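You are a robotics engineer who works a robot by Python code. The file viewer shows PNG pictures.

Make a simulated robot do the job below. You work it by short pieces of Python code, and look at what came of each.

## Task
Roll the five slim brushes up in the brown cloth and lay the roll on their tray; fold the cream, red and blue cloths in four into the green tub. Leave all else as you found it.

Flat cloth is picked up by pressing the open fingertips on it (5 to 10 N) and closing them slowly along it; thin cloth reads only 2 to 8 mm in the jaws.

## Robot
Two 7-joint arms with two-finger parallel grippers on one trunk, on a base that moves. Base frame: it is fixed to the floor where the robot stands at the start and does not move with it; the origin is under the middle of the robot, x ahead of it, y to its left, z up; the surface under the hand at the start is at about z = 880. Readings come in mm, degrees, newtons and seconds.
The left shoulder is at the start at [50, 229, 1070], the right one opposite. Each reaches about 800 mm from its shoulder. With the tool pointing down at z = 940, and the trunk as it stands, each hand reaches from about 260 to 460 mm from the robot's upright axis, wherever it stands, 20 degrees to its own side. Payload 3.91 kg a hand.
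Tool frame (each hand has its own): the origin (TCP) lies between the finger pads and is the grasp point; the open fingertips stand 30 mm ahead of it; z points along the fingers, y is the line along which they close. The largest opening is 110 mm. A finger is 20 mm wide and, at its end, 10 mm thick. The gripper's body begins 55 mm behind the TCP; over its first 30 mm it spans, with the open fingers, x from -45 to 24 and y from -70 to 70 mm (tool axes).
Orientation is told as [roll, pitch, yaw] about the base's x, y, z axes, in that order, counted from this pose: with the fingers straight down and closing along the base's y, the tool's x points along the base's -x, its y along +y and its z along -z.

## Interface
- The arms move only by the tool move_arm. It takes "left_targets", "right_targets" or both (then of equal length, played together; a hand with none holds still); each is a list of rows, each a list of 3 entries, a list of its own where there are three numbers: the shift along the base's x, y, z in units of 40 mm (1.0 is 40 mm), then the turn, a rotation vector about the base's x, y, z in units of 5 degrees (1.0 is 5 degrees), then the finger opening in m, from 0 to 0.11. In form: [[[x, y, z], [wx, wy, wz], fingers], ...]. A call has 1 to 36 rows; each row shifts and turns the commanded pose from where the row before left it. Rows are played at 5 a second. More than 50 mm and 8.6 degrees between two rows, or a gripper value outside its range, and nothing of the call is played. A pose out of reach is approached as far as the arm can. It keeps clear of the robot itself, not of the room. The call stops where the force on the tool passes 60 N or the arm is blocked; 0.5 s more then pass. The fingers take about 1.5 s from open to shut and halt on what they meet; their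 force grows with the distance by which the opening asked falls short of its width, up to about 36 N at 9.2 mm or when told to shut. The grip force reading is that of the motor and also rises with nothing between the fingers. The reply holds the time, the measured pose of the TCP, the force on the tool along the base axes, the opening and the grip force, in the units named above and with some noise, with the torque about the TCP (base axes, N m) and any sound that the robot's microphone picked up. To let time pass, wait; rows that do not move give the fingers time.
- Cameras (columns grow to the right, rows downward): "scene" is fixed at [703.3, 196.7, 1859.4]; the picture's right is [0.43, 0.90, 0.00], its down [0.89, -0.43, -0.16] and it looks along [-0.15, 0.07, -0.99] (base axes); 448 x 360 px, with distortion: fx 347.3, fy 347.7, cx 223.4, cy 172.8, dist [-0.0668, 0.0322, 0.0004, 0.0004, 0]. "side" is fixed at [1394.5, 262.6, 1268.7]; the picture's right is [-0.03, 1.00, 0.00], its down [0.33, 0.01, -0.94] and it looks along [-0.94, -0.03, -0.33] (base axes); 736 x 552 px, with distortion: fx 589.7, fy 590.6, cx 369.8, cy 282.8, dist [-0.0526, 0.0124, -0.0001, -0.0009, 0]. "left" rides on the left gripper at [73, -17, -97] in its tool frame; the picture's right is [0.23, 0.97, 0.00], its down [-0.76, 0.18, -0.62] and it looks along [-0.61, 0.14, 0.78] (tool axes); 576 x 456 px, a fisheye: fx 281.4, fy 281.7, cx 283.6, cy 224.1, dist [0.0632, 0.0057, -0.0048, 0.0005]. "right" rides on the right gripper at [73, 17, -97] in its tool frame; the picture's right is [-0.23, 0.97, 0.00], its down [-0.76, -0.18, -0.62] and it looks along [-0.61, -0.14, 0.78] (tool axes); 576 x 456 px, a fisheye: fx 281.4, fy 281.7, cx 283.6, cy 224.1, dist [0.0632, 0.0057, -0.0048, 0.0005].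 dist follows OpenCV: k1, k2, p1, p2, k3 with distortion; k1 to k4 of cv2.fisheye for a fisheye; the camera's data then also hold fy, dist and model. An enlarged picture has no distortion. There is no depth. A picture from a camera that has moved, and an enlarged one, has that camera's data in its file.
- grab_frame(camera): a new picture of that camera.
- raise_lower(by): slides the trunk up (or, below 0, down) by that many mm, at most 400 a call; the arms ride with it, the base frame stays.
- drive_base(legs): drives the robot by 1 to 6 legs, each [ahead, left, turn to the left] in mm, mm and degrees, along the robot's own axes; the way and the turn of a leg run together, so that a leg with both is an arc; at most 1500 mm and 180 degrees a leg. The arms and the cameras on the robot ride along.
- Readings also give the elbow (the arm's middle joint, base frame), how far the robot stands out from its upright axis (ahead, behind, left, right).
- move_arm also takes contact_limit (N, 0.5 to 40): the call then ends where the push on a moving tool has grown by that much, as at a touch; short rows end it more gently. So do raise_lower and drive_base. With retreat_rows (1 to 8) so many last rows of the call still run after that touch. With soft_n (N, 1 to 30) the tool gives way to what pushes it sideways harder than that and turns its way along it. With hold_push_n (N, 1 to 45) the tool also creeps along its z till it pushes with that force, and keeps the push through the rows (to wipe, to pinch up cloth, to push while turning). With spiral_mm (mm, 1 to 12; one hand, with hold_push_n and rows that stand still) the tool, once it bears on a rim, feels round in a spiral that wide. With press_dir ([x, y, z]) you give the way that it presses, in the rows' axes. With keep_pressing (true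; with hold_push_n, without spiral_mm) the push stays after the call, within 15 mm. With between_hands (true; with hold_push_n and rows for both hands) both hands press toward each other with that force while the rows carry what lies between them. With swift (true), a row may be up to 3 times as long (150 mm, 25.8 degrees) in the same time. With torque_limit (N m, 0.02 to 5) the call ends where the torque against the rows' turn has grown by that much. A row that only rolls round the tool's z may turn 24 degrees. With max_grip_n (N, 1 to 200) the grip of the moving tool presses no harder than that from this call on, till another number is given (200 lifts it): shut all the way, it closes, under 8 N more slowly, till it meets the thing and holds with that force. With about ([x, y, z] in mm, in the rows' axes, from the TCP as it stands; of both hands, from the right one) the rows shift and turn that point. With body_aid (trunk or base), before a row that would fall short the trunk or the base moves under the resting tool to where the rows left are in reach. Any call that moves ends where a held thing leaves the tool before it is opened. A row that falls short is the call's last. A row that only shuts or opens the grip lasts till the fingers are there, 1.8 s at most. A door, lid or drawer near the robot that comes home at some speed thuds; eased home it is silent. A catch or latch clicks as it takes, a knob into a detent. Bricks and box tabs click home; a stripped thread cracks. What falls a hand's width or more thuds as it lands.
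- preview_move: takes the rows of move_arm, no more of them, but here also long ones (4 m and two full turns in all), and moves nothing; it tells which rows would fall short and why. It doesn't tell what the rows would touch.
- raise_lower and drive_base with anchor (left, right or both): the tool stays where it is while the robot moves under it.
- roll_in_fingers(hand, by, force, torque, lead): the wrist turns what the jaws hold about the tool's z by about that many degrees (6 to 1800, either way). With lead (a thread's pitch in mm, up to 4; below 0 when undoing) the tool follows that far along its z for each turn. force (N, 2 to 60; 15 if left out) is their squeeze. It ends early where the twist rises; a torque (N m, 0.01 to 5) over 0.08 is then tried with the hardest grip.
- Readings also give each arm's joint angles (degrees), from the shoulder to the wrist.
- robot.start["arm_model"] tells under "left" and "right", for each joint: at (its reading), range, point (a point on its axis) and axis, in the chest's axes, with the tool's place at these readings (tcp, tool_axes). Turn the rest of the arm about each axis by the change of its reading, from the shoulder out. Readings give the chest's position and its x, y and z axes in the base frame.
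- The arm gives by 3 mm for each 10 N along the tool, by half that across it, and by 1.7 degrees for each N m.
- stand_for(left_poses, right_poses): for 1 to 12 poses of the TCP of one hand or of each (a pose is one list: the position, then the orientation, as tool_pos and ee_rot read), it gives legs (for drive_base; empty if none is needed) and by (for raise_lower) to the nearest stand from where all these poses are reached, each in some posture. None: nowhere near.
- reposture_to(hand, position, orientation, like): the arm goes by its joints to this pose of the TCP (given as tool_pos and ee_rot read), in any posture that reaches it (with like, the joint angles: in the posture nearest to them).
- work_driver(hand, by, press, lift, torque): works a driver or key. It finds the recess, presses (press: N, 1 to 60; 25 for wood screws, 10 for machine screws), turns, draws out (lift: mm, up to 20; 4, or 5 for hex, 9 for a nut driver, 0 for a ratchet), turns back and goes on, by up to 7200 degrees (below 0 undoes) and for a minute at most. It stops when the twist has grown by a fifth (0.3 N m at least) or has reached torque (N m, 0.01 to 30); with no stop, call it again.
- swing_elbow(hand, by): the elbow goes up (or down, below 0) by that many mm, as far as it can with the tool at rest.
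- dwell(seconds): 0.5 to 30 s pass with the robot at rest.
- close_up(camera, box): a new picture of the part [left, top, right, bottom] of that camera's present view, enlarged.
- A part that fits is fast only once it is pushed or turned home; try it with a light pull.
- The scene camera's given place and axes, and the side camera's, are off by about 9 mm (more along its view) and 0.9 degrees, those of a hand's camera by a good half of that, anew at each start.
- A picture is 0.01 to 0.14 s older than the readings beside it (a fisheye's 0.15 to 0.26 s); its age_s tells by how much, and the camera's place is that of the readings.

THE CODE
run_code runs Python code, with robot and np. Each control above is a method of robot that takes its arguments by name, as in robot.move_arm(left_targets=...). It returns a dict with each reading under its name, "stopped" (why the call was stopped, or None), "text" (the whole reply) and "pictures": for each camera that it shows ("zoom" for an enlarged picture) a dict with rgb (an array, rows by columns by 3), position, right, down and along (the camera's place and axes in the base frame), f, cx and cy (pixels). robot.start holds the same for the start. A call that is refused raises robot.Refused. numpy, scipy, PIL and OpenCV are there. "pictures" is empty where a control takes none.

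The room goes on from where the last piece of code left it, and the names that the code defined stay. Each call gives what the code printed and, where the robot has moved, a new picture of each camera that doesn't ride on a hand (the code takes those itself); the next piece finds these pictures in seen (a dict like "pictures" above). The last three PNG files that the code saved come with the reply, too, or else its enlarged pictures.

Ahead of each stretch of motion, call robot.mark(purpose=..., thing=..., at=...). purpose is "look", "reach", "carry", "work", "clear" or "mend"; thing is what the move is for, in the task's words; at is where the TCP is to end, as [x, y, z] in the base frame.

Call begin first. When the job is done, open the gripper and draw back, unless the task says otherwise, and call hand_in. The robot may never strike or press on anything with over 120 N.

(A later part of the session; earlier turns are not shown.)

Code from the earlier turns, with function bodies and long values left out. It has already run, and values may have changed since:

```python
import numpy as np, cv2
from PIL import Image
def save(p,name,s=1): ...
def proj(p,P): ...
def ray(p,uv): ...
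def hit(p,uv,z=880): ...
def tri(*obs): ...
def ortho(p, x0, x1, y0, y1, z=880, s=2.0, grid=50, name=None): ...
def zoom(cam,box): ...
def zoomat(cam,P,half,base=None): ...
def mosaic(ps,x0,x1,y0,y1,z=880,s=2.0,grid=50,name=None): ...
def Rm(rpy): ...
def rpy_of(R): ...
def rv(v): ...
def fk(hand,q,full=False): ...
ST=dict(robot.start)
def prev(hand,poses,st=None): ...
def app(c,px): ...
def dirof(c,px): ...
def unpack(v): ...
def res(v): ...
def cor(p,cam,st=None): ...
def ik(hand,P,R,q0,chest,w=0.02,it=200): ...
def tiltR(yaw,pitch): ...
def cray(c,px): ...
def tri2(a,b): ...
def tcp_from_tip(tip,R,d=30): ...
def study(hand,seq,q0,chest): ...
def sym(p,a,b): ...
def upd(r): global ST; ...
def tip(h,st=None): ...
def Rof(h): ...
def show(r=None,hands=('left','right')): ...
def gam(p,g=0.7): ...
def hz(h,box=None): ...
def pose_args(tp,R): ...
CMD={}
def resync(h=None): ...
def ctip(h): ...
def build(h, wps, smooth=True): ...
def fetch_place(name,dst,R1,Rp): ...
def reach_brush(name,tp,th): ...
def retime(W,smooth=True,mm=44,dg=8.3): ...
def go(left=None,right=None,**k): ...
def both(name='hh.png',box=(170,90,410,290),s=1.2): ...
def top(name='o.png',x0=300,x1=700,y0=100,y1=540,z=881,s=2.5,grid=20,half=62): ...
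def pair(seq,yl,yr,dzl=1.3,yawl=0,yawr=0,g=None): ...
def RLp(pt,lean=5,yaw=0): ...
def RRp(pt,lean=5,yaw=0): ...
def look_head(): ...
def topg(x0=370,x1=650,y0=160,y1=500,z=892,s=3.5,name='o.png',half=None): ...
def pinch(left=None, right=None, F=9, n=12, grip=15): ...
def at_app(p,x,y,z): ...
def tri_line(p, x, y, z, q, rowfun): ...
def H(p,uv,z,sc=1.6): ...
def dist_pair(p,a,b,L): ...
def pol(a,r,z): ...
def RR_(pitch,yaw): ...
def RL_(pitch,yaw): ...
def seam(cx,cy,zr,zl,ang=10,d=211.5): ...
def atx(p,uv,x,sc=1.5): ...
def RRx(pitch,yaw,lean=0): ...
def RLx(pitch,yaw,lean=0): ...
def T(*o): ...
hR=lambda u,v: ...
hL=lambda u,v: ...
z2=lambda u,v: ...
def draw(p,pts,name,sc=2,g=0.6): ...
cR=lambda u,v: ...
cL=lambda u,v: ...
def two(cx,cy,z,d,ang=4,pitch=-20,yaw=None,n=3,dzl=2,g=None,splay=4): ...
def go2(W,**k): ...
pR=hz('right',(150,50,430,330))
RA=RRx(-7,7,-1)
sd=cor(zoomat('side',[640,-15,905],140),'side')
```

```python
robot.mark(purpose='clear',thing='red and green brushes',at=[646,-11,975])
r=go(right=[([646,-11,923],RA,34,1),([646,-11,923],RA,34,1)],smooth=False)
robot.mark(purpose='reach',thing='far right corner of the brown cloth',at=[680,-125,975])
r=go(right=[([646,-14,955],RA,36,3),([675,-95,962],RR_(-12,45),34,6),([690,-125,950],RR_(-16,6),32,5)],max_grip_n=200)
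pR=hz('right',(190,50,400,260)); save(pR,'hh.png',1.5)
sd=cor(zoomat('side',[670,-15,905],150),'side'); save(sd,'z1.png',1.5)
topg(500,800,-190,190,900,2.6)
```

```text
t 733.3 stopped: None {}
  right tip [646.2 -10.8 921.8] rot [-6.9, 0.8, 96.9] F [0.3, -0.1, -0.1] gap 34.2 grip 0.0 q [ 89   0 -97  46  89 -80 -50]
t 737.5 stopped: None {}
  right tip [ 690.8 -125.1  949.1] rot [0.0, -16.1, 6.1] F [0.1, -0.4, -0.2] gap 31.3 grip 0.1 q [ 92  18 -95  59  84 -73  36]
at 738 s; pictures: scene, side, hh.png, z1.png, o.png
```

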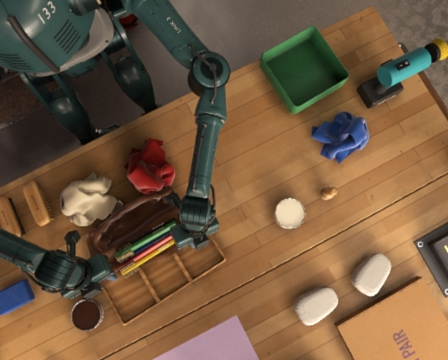

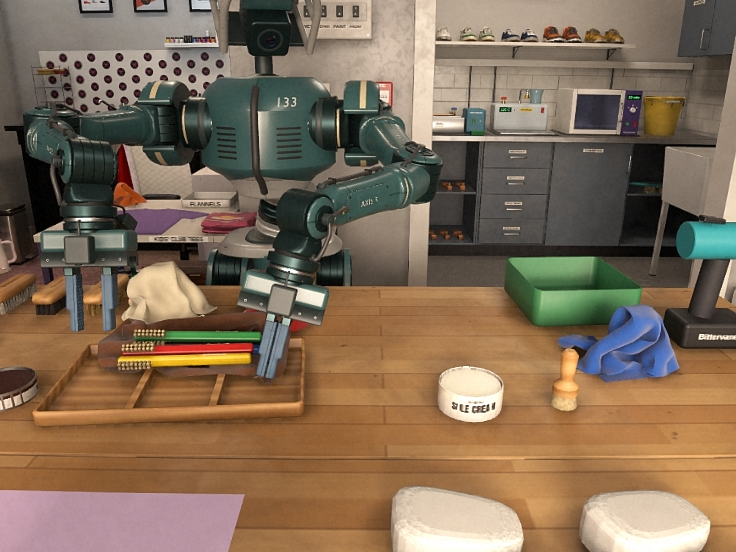

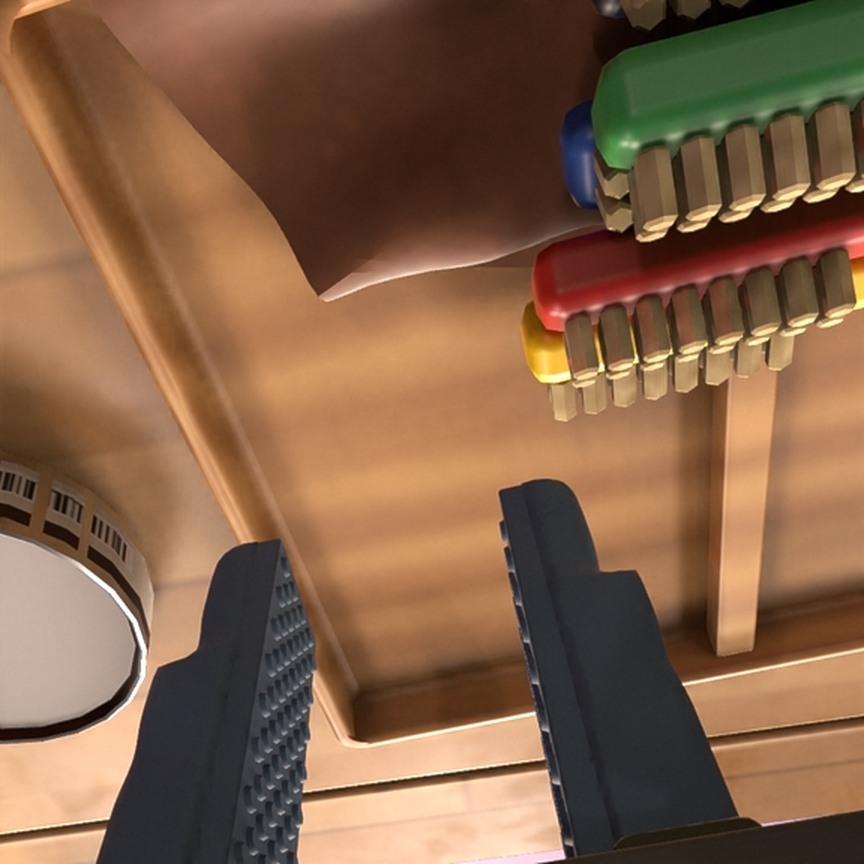

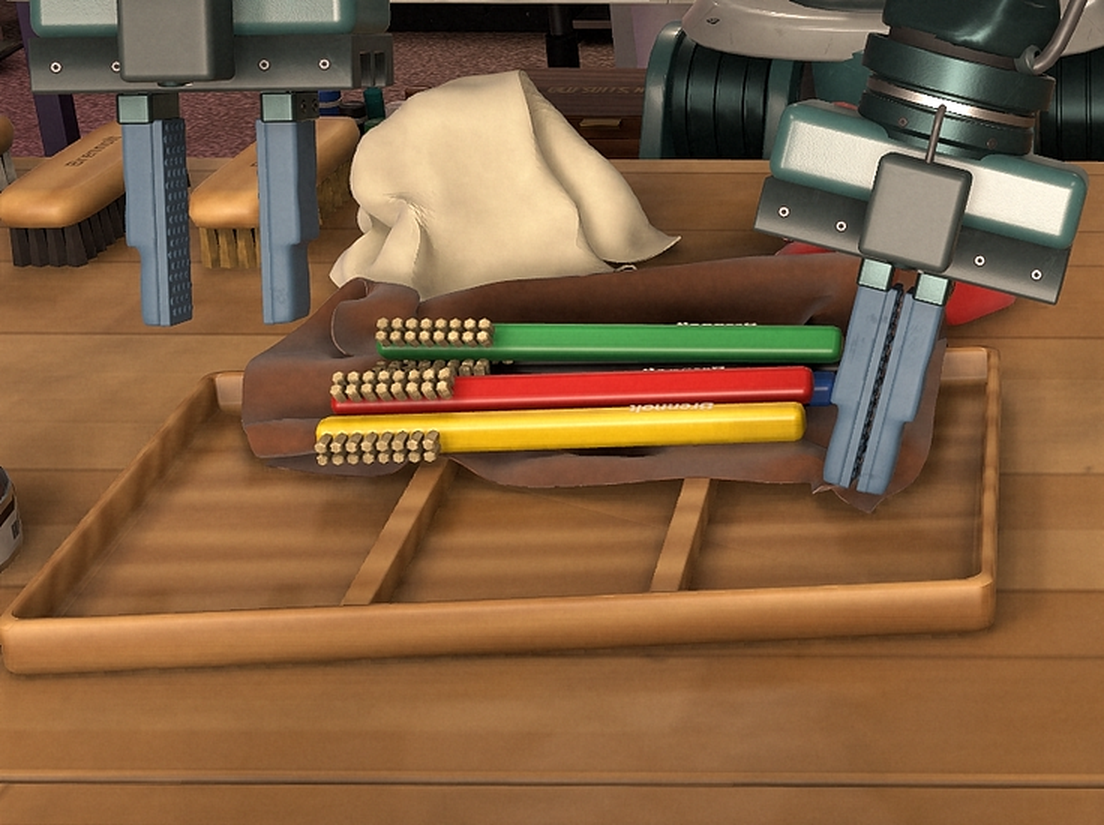

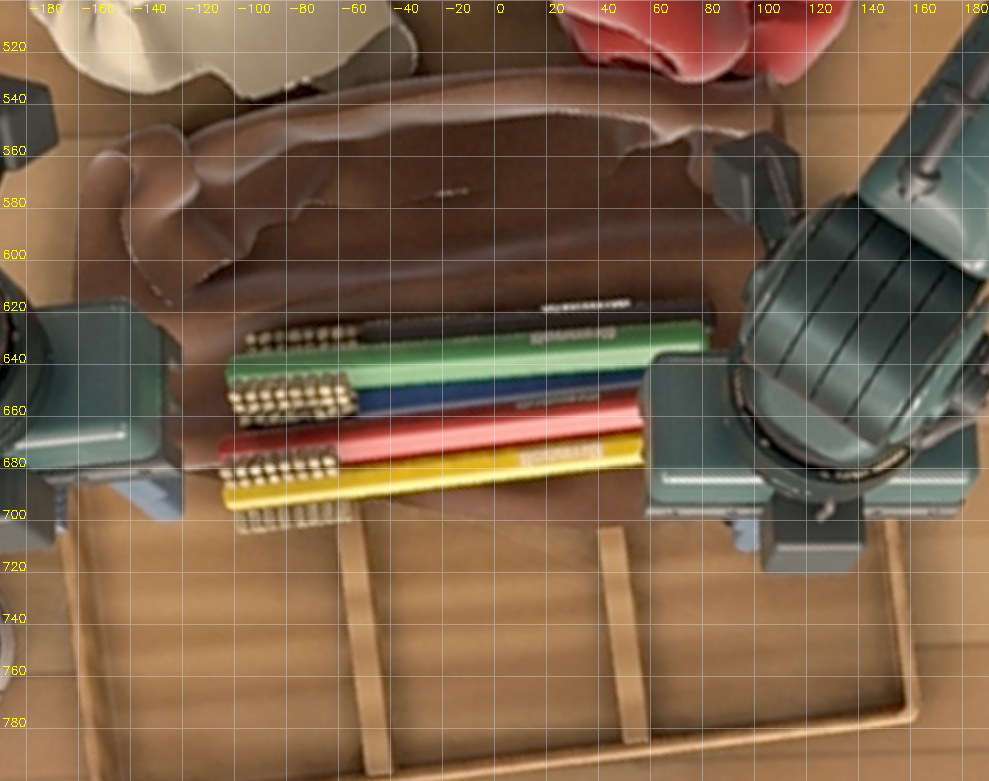

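```python
s1=cor(zoomat('side',[678,-105,897],45),'side')
Image.fromarray(gam(s1,0.6)).resize((1104,825),Image.LANCZOS).save('z1.png')
pR2=hz('right',(245,75,345,175)); Image.fromarray(gam(pR2,0.6)).resize((864,864),Image.LANCZOS).save('hh.png')
```

```text
at 738 s; pictures: z1.png, hh.png
```

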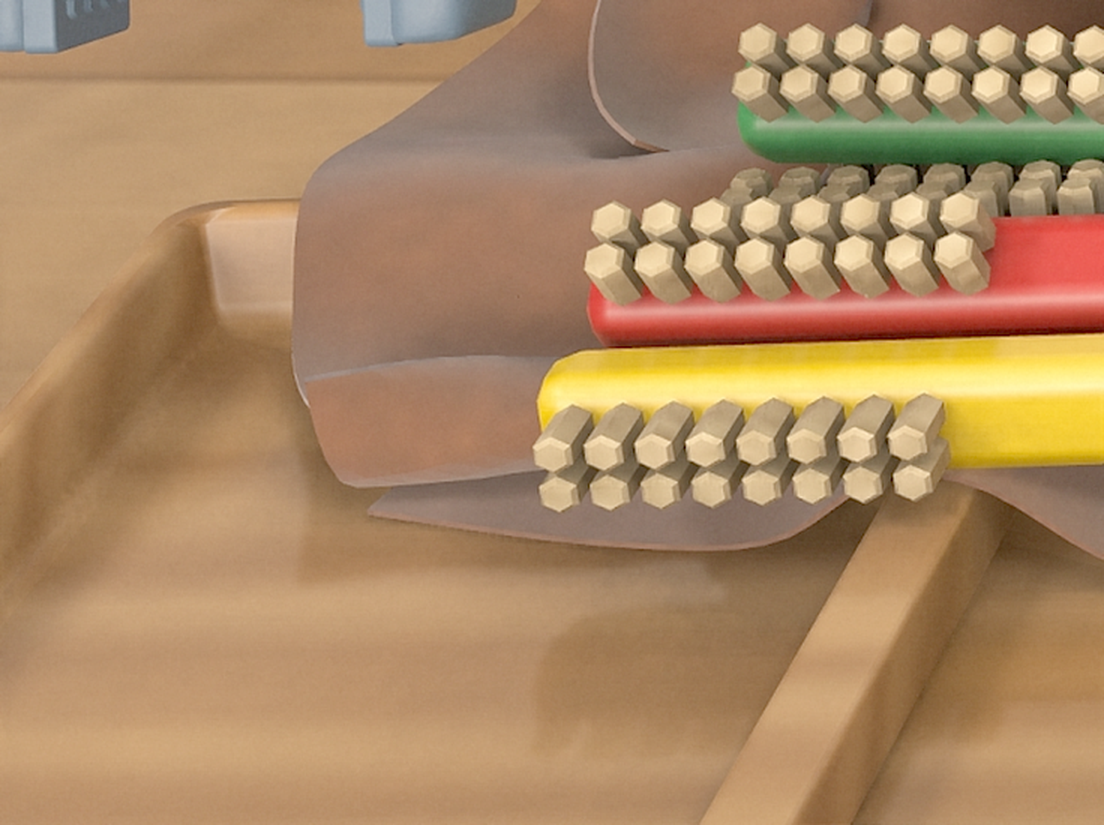

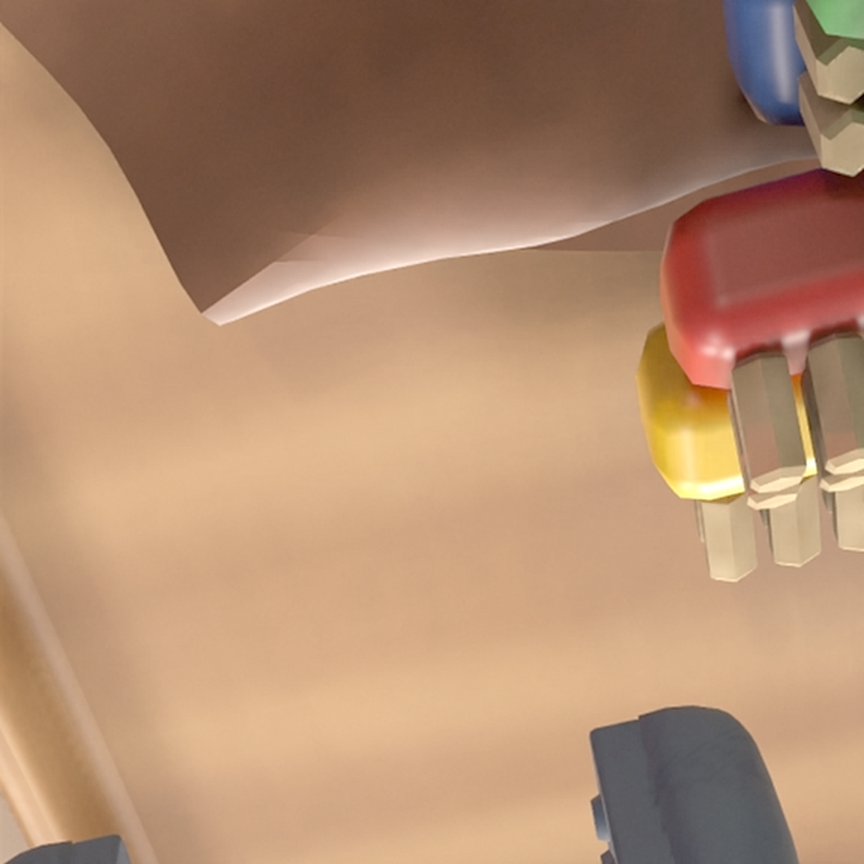

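```python
robot.mark(purpose='reach',thing='far edge of the brown cloth',at=[692,-6,940])
resync(); CMD['right'][2]=32; CMD['left'][2]=0
LA=rv([-32,0,0])@RR_(-17,0); RA=RR_(-18,3)
r=go(right=[([706,-70,950],RA,38,4),([708,-8,935],RA,40,4),([706,-6,912],RA,40,2)],left=[([706,103,901],LA,0,6),(None,None,0,4)])
pR=hz('right',(190,70,400,280)); save(pR,'hh.png',1.5)
sd=cor(zoomat('side',[690,0,900],100),'side'); save(sd,'z1.png',1.5)
```

```text
t 740.0 stopped: None {}
  left tip [706.  102.8 901.1] rot [-33.2, -14.4, 9.2] F [-1.5, 1.0, 0.0] gap 1.4 grip 35.9 q [ 71  24 -69  54  90 -61  26]
  right tip [705.8  -6.1 912.5] rot [-0.1, -18.0, 3.0] F [0.2, -0.5, -0.3] gap 41.1 grip 0.1 q [ 87  -6 -96  33  82 -70  39]
at 740 s; pictures: scene, side, hh.png, z1.png
```

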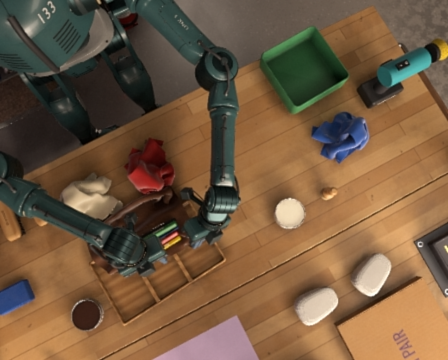

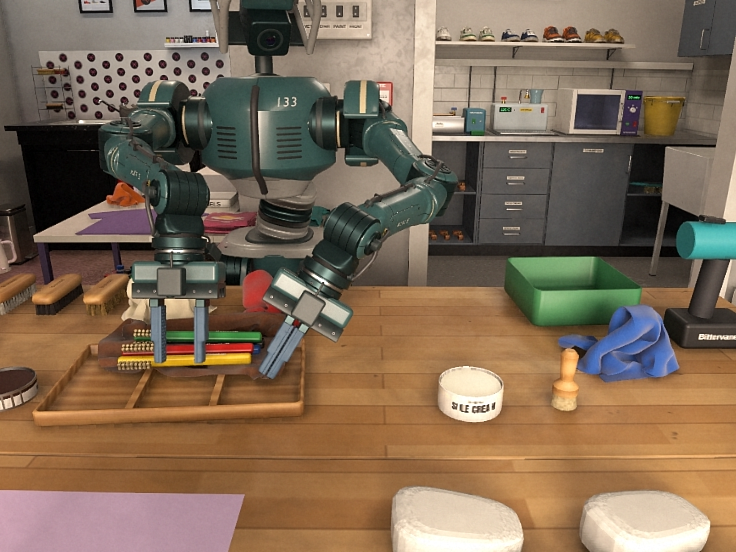

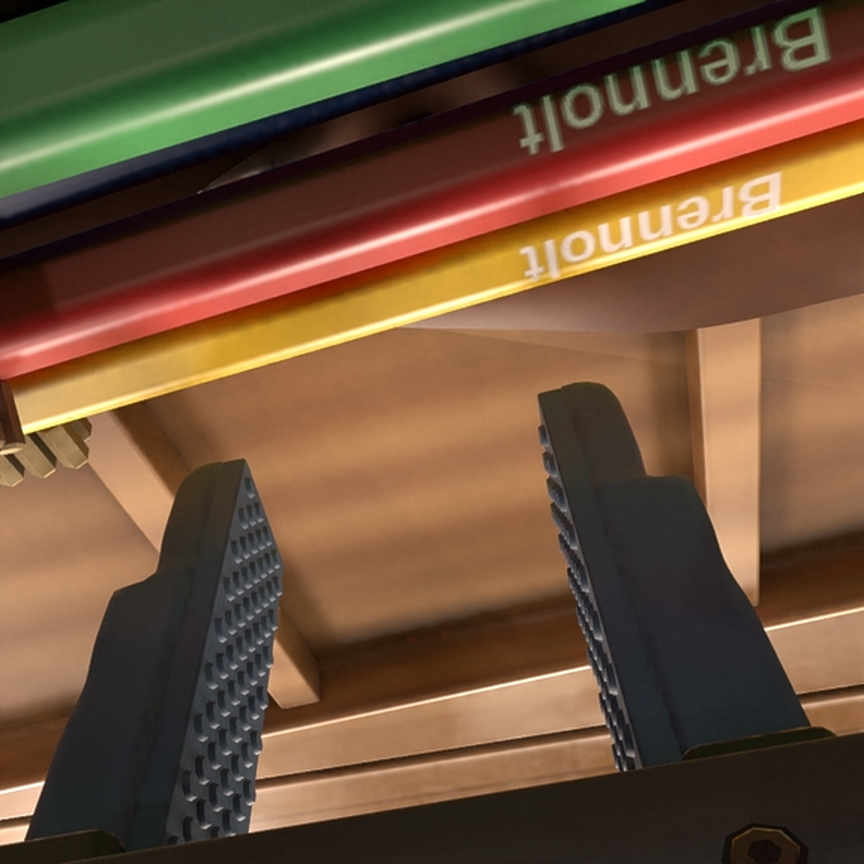

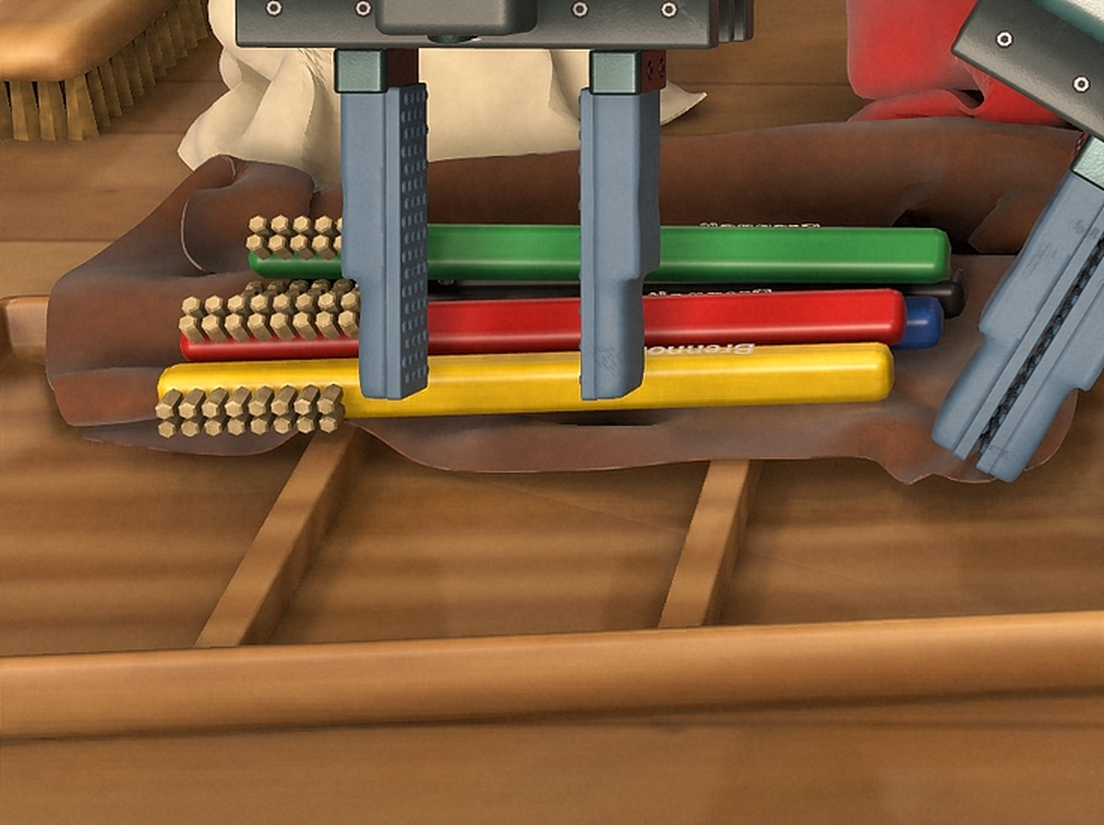

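```python
for uv in ((400,326),(480,329),(560,331),(640,331),(700,326),(860,296)):
    print(uv,[np.round(hit(pR,(uv[0]/1.5,uv[1]/1.5),z)) for z in (888,893,898)])
for uv in ((380,440),(430,467),(520,472),(640,466),(730,460)):
    print('s',uv,[np.round(hit(sd,(uv[0]/1.5,uv[1]/1.5),z)) for z in (888,893,898)])
for uv in ((100,402),(400,324),(700,238)):
    print('yellow front top',np.round(hit(pR,(uv[0]/1.5,uv[1]/1.5),908)))
```

```text
(400, 326) [array([699.,  -3., 888.]), array([695.,  -3., 893.]), array([691.,  -3., 898.])]
(480, 329) [array([702.,   9., 888.]), array([698.,   9., 893.]), array([694.,   8., 898.])]
(560, 331) [array([706.,  21., 888.]), array([701.,  21., 893.]), array([697.,  20., 898.])]
(640, 331) [array([709.,  34., 888.]), array([704.,  33., 893.]), array([700.,  31., 898.])]
(700, 326) [array([710.,  43., 888.]), array([705.,  42., 893.]), array([701.,  40., 898.])]
(860, 296) [array([710.,  68., 888.]), array([705.,  65., 893.]), array([701.,  63., 898.])]
s (380, 440) [array([684., -51., 888.]), array([694., -47., 893.]), array([703., -43., 898.])]
s (430, 467) [array([698., -33., 888.]), array([707., -29., 893.]), array([716., -25., 898.])]
s (520, 472) [array([699., -10., 888.]), array([708.,  -6., 893.]), array([717.,  -3., 898.])]
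s (640, 466) [array([695.,  19., 888.]), array([704.,  22., 893.]), array([713.,  25., 898.])]
s (730, 460) [array([691.,  40., 888.]), array([700.,  43., 893.]), array([709.,  46., 898.])]
yellow front top [686. -44. 908.]
yellow front top [682.  -2. 908.]
yellow front top [678.  36. 908.]
at 740 s; pictures: none, as the robot has not moved
```

```python
r=go(right=[([703,-4,897],RA,40,2),([697,-4,891],RA,40,2)],smooth=False)
r=go(right=[(None,None,40,3)],hold_push_n=5,press_dir=[0,0,-1],check=False)
CMD['right'][2]=40
r=go(right=[(ctip('right')+[0,-6,0],None,0,10),(None,None,0,2)],hold_push_n=5,press_dir=[0,0,-1],check=False,smooth=False)
sd=cor(zoomat('side',[690,-10,900],130),'side'); save(sd,'z1.png',1.5)
```

```text
t 741.3 stopped: None {}
  right tip [696.5  -3.5 891.5] rot [-0.1, -18.0, 3.0] F [0.9, -0.4, 0.3] gap 38.2 grip 0.0 q [ 85  -4 -97  37  80 -68  42]
t 742.4 stopped: None {}
  right tip [696.9  -4.  887. ] rot [-0.1, -18.1, 3.0] F [0.1, -0.6, 3.6] gap 38.2 grip 0.0 q [ 84  -5 -97  37  80 -68  42]
t 761.4 stopped: None {}
  right tip [696.4  -7.  887.2] rot [0.6, -18.2, 3.0] F [-0.1, 3.4, 5.0] gap 1.7 grip 35.8 q [ 84  -3 -96  39  79 -68  42]
at 761 s; pictures: scene, side, z1.png
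```

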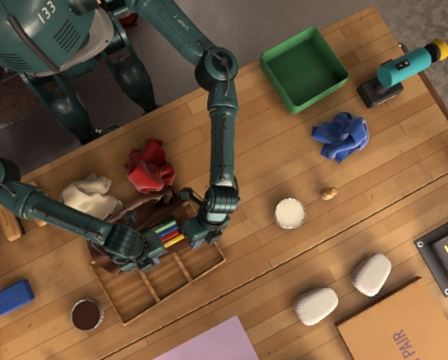

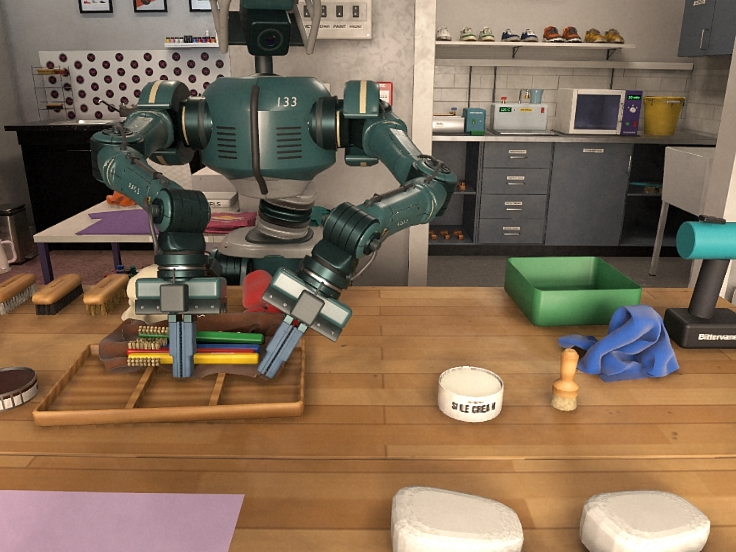

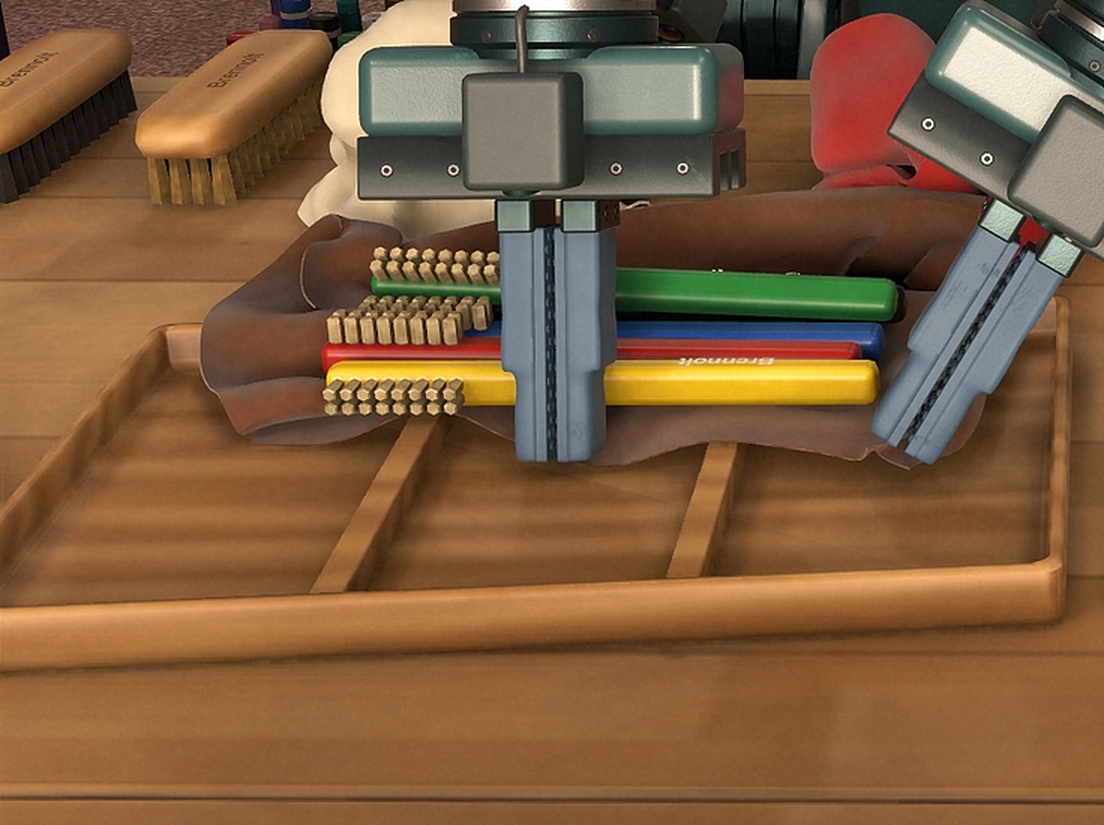

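```python
robot.mark(purpose='work',thing='brown cloth: raise the far edge',at=[742,-18,960])
resync(); CMD['right'][2]=0; CMD['left'][2]=0
def LAp(p,l=32): return rv([-l,0,0])@RR_(p,0)
r=go(right=[([706,-9,903],RR_(-20,3),0,2),([730,-16,922],RR_(-25,3),0,3),([752,-20,938],RR_(-30,3),0,3)],
     left=[([710,97,906],LAp(-19),0,2),([724,90,923],LAp(-24),0,3),([740,86,939],LAp(-28),0,3)])
sd=cor(zoomat('side',[690,-10,915],150),'side'); save(sd,'z1.png',1.5)
pR,pL=both(box=(100,10,470,300))
```

```text
t 763.5 stopped: None {}
  left tip [741.3  86.1 938.8] rot [-35.3, -23.5, 15.8] F [-0.7, -1.7, -0.2] gap 1.4 grip 35.1 q [ 75  23 -72  57  83 -52  36]
  right tip [751.8 -22.4 934.5] rot [-0.2, -29.5, 2.8] F [-0.7, 2.6, -1.0] gap 1.7 grip 35.9 q [ 87  -4 -96  34  74 -61  41]
at 764 s; pictures: scene, side, z1.png, hh.png
```

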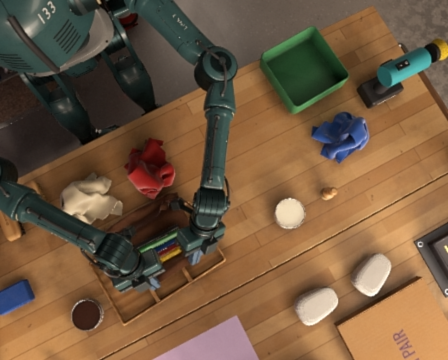

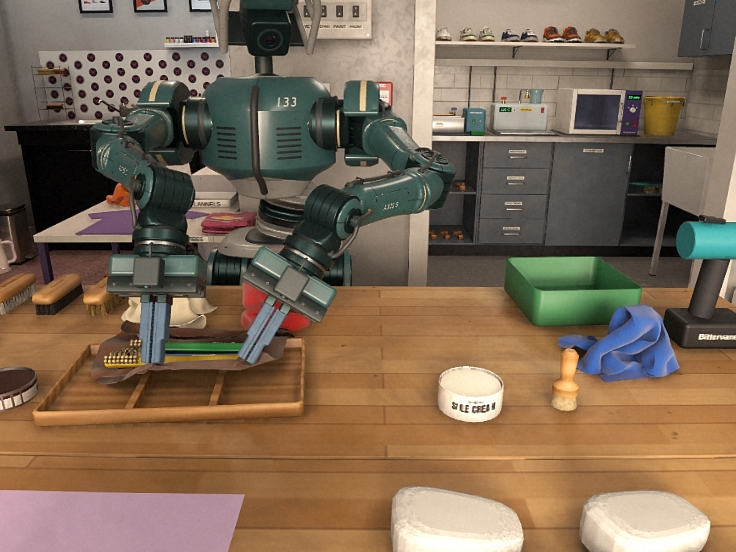

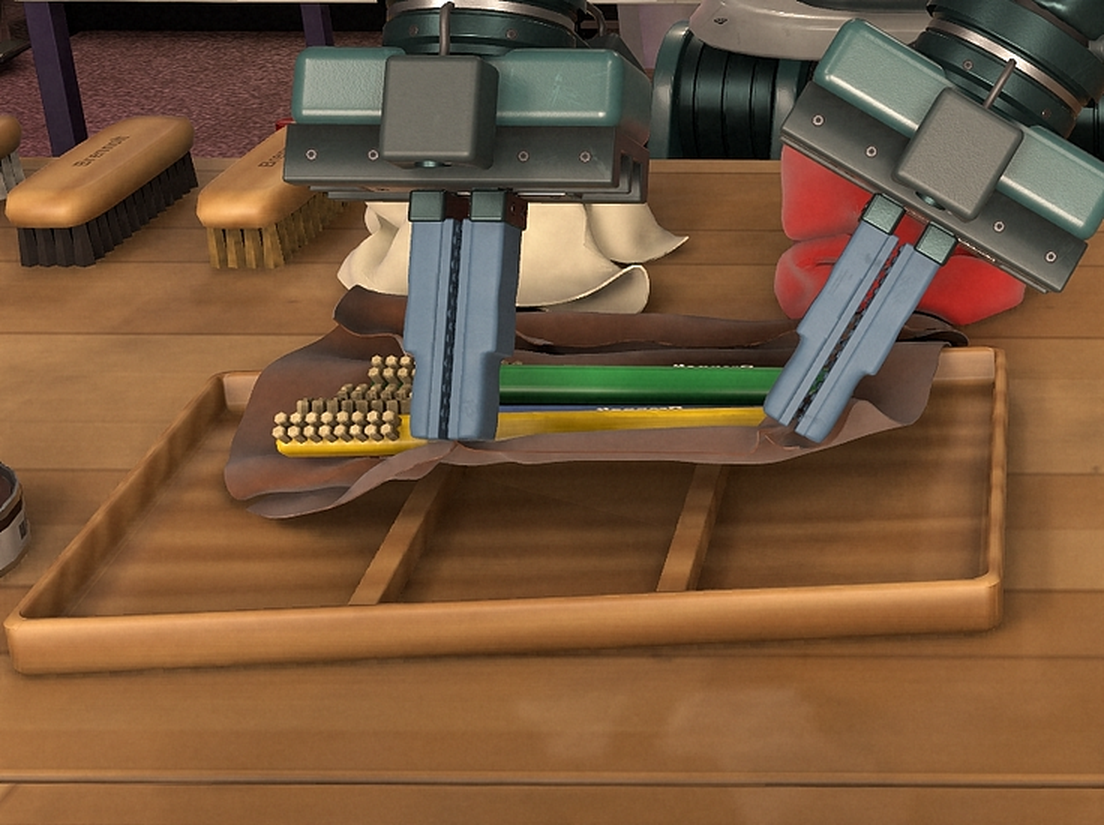

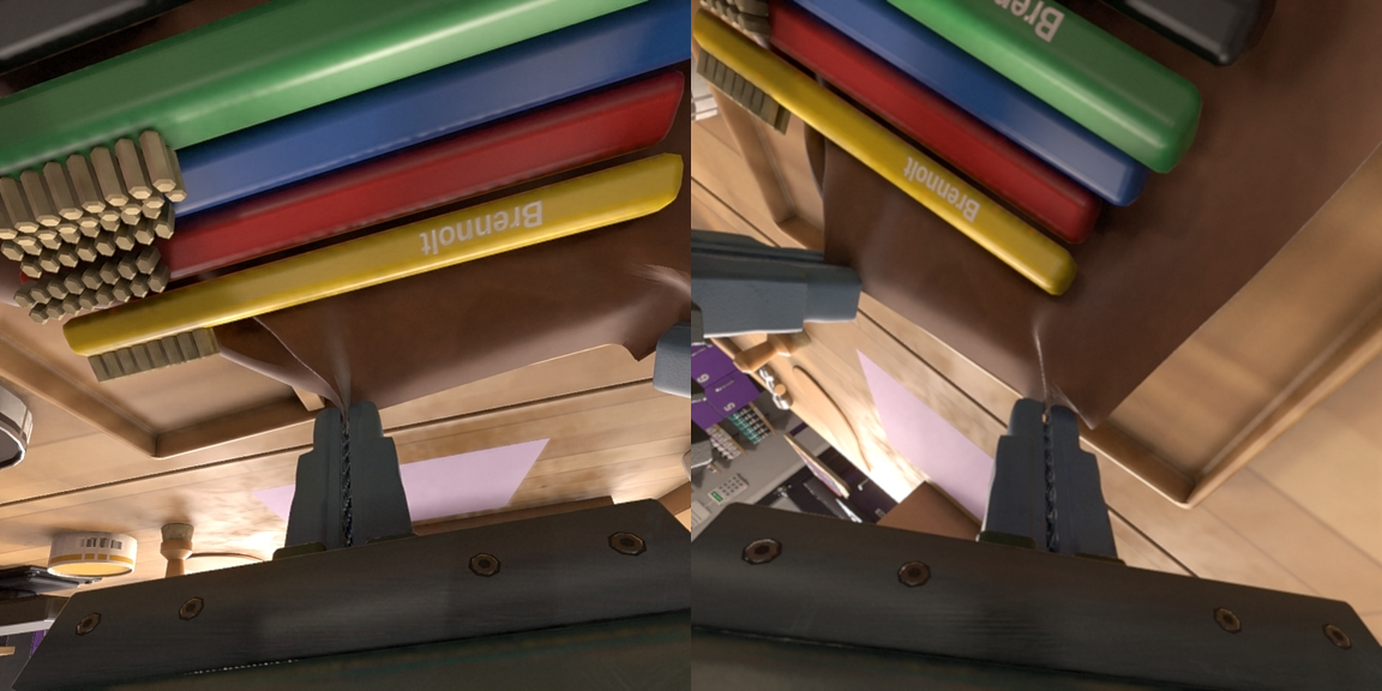

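```python
r=go(right=[([750,-24,958],RR_(-31,3),0,3),([742,-26,976],RR_(-32,3),0,3)],
     left=[([738,83,957],LAp(-29),0,3),([730,81,974],LAp(-30),0,3)])
sd=cor(zoomat('side',[690,-10,925],150),'side'); save(sd,'z1.png',1.5)
pR,pL=both(box=(80,0,480,280))
```

```text
t 765.5 stopped: None {}
  left tip [731.1  81.2 973.7] rot [-35.6, -25.2, 17.0] F [-0.6, -1.6, -0.1] gap 1.4 grip 36.0 q [ 77  26 -72  65  79 -53  44]
  right tip [741.8 -27.7 972.1] rot [-0.2, -31.6, 2.9] F [-0.6, 2.3, -0.8] gap 1.7 grip 35.9 q [ 91   3 -95  47  71 -64  48]
at 766 s; pictures: scene, side, z1.png, hh.png
```

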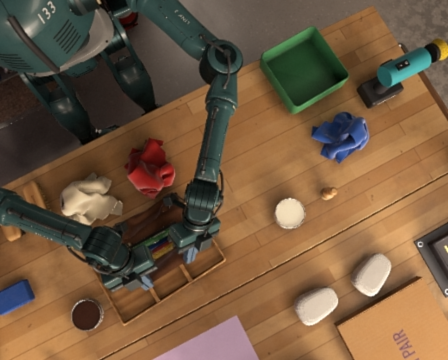

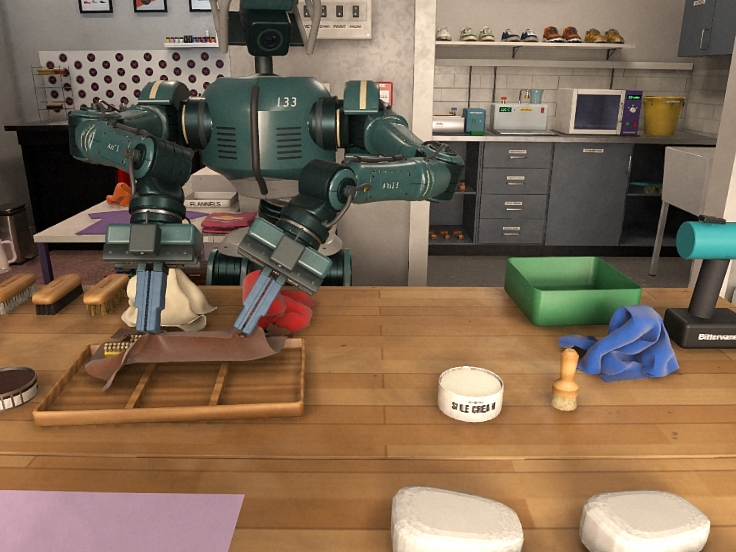

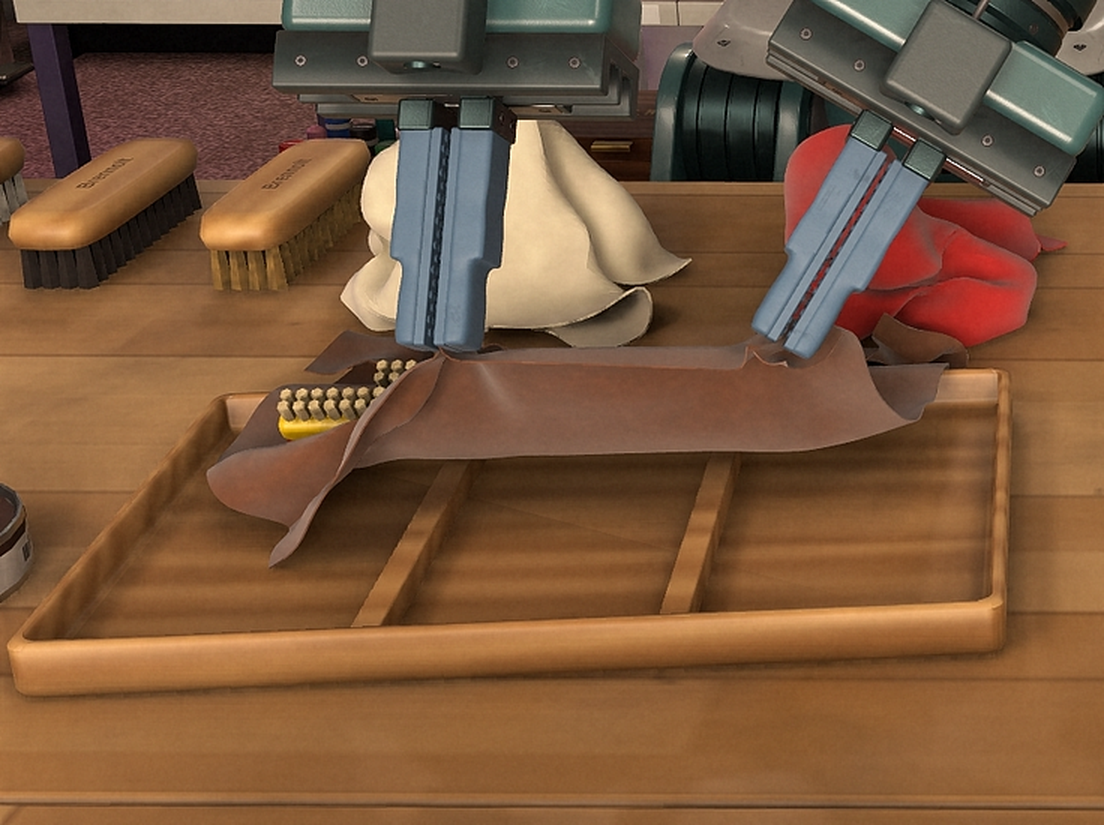

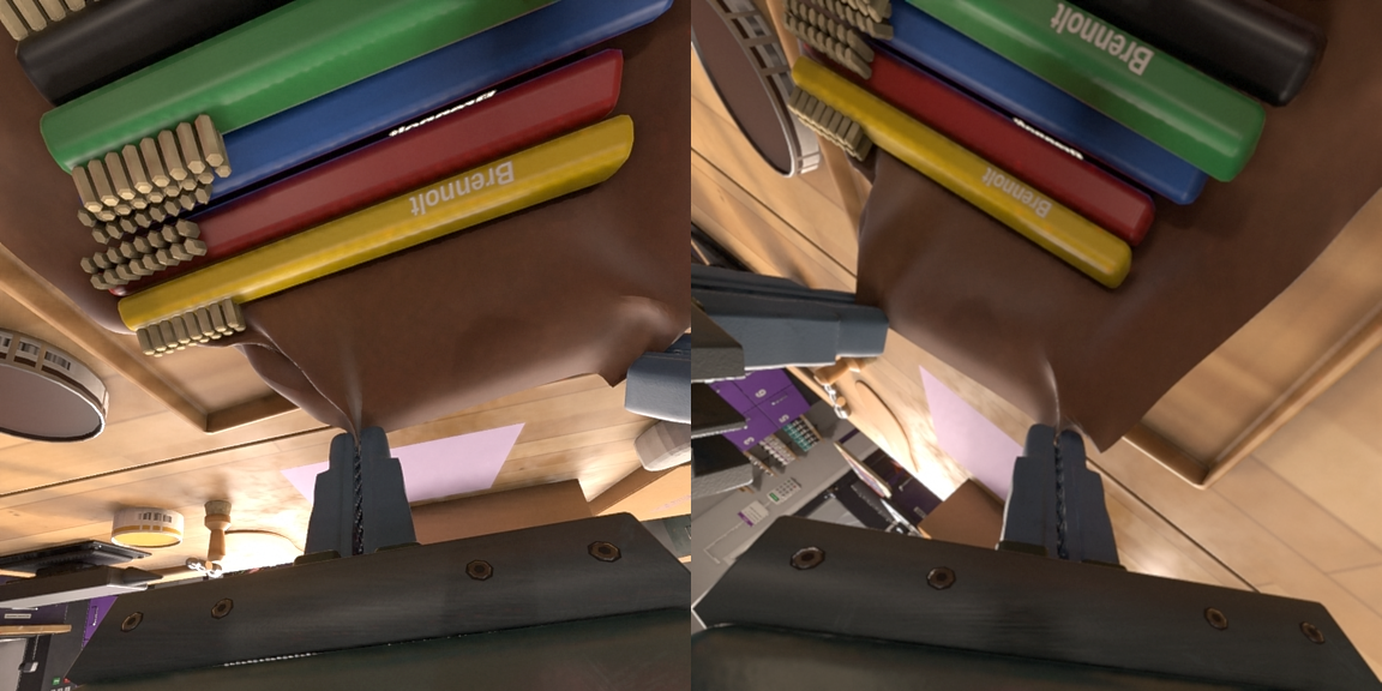

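```python
robot.mark(purpose='reach',thing='far right corner of the brown cloth',at=[745,-100,960])
resync(); CMD['right'][2]=0; CMD['left'][2]=0
r=go(right=[([757,-24,945],RR_(-32,3),0,3),([762,-22,912],RR_(-32,3),0,3),([761,-23,912],RR_(-32,3),24,1),([756,-40,940],RR_(-30,5),36,2),([750,-102,938],RR_(-27,8),42,3)],
     left=[([738,84,950],LAp(-29),0,3),([742,86,922],LAp(-28),0,3),(None,None,0,3),([742,90,922],LAp(-27,15),0,3)])
sd=cor(zoomat('side',[720,-20,905],150),'side'); save(sd,'z1.png',1.5)
pR=hz('right',(170,40,410,280)); save(pR,'hh.png',1.5)
topg(540,820,-190,190,895,2.6)
```

```text
t 769.5 stopped: None {}
  left tip [741.4  91.3 921.5] rot [-16.7, -26.0, 7.7] F [-0.9, 0.6, -0.2] gap 1.4 grip 36.2 q [ 80  18 -80  53  73 -59  40]
  right tip [ 749.7 -103.   938.2] rot [-0.3, -27.1, 8.1] F [-0.2, -0.3, 0.0] gap 40.1 grip 0.0 q [ 88  11 -94  47  78 -62  32]
at 769 s; pictures: scene, side, z1.png, hh.png, o.png
```

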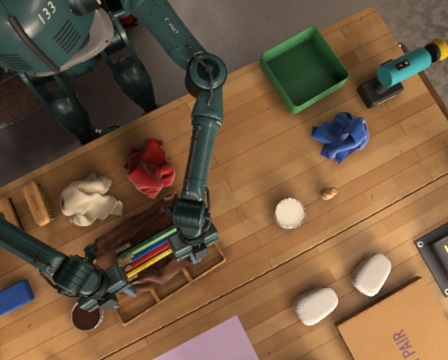

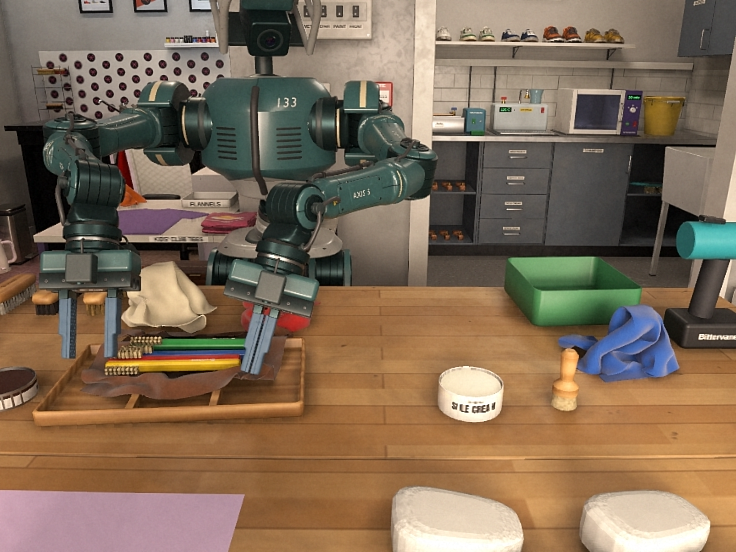

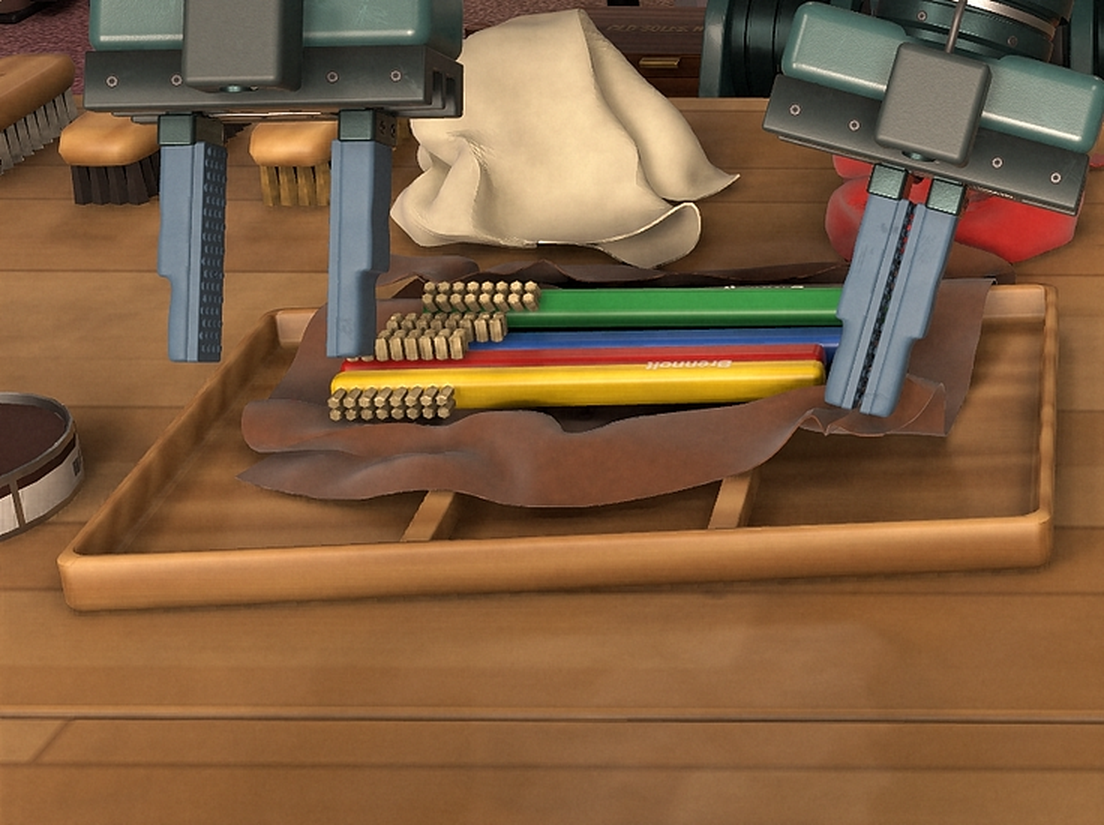

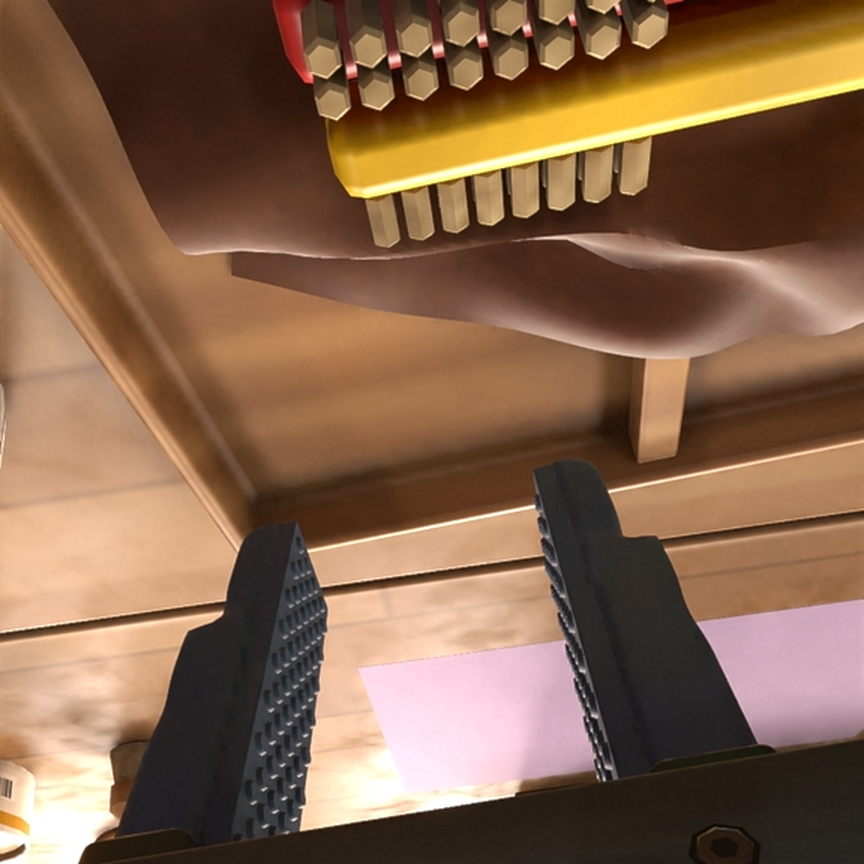

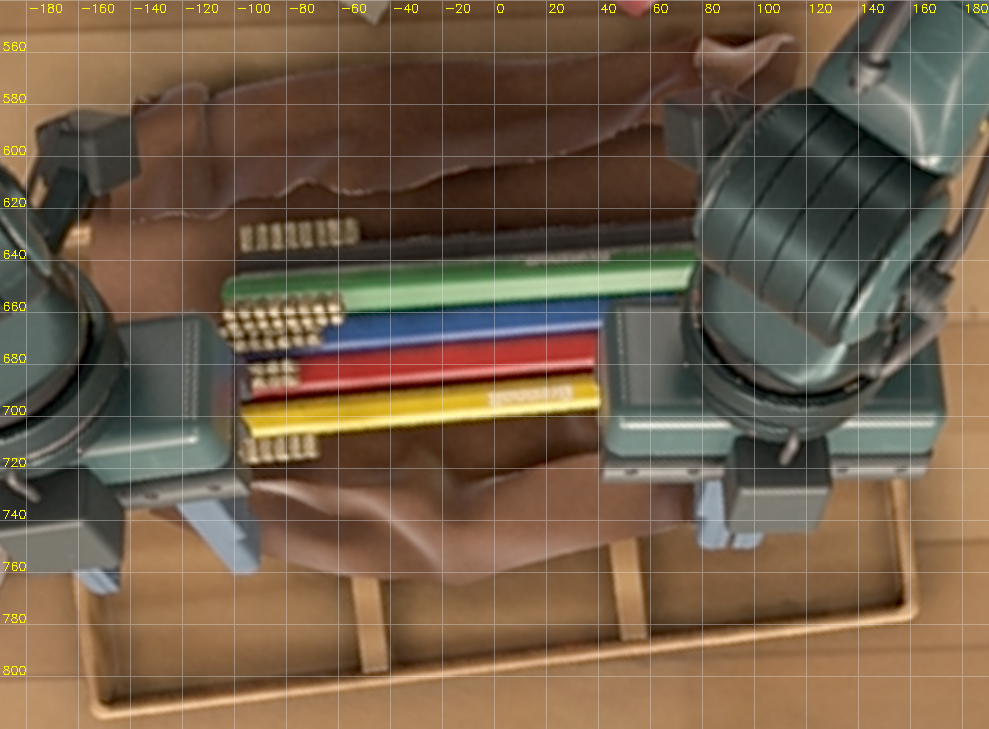

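```python
f=lambda u,v:(u/1.5,v/1.5)
print('corner',T((pR,f(232,275)),(sd,f(237,478))))
for uv in ((232,275),(350,305),(480,324),(600,348),(670,358)):
    print(uv,[np.round(hit(pR,f(*uv),z)) for z in (888,894)])
print('crest',T((pR,f(185,252)),(sd,f(243,415))))
for uv in ((300,253),(400,258),(520,238)):
    print('crest',uv,[np.round(hit(pR,f(*uv),z)) for z in (900,906)])
print('yellow bristle',np.round(hit(pR,f(387,247),905)))
```

```text
corner (array([ 737. , -133.9,  884.1]), [1.6, 1.6])
(232, 275) [array([ 733., -132.,  888.]), array([ 728., -131.,  894.])]
(350, 305) [array([ 743., -111.,  888.]), array([ 738., -111.,  894.])]
(480, 324) [array([752., -86., 888.]), array([746., -87., 894.])]
(600, 348) [array([763., -60., 888.]), array([757., -62., 894.])]
(670, 358) [array([768., -43., 888.]), array([762., -46., 894.])]
crest (array([ 719.3, -137.7,  899.7]), [2.0, 2.0])
crest (300, 253) [array([ 721., -118.,  900.]), array([ 716., -117.,  906.])]
crest (400, 258) [array([ 724., -101.,  900.]), array([ 719., -102.,  906.])]
crest (520, 238) [array([724., -81., 900.]), array([719., -82., 906.])]
yellow bristle [ 718. -103.  905.]
at 769 s; pictures: none, as the robot has not moved
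```

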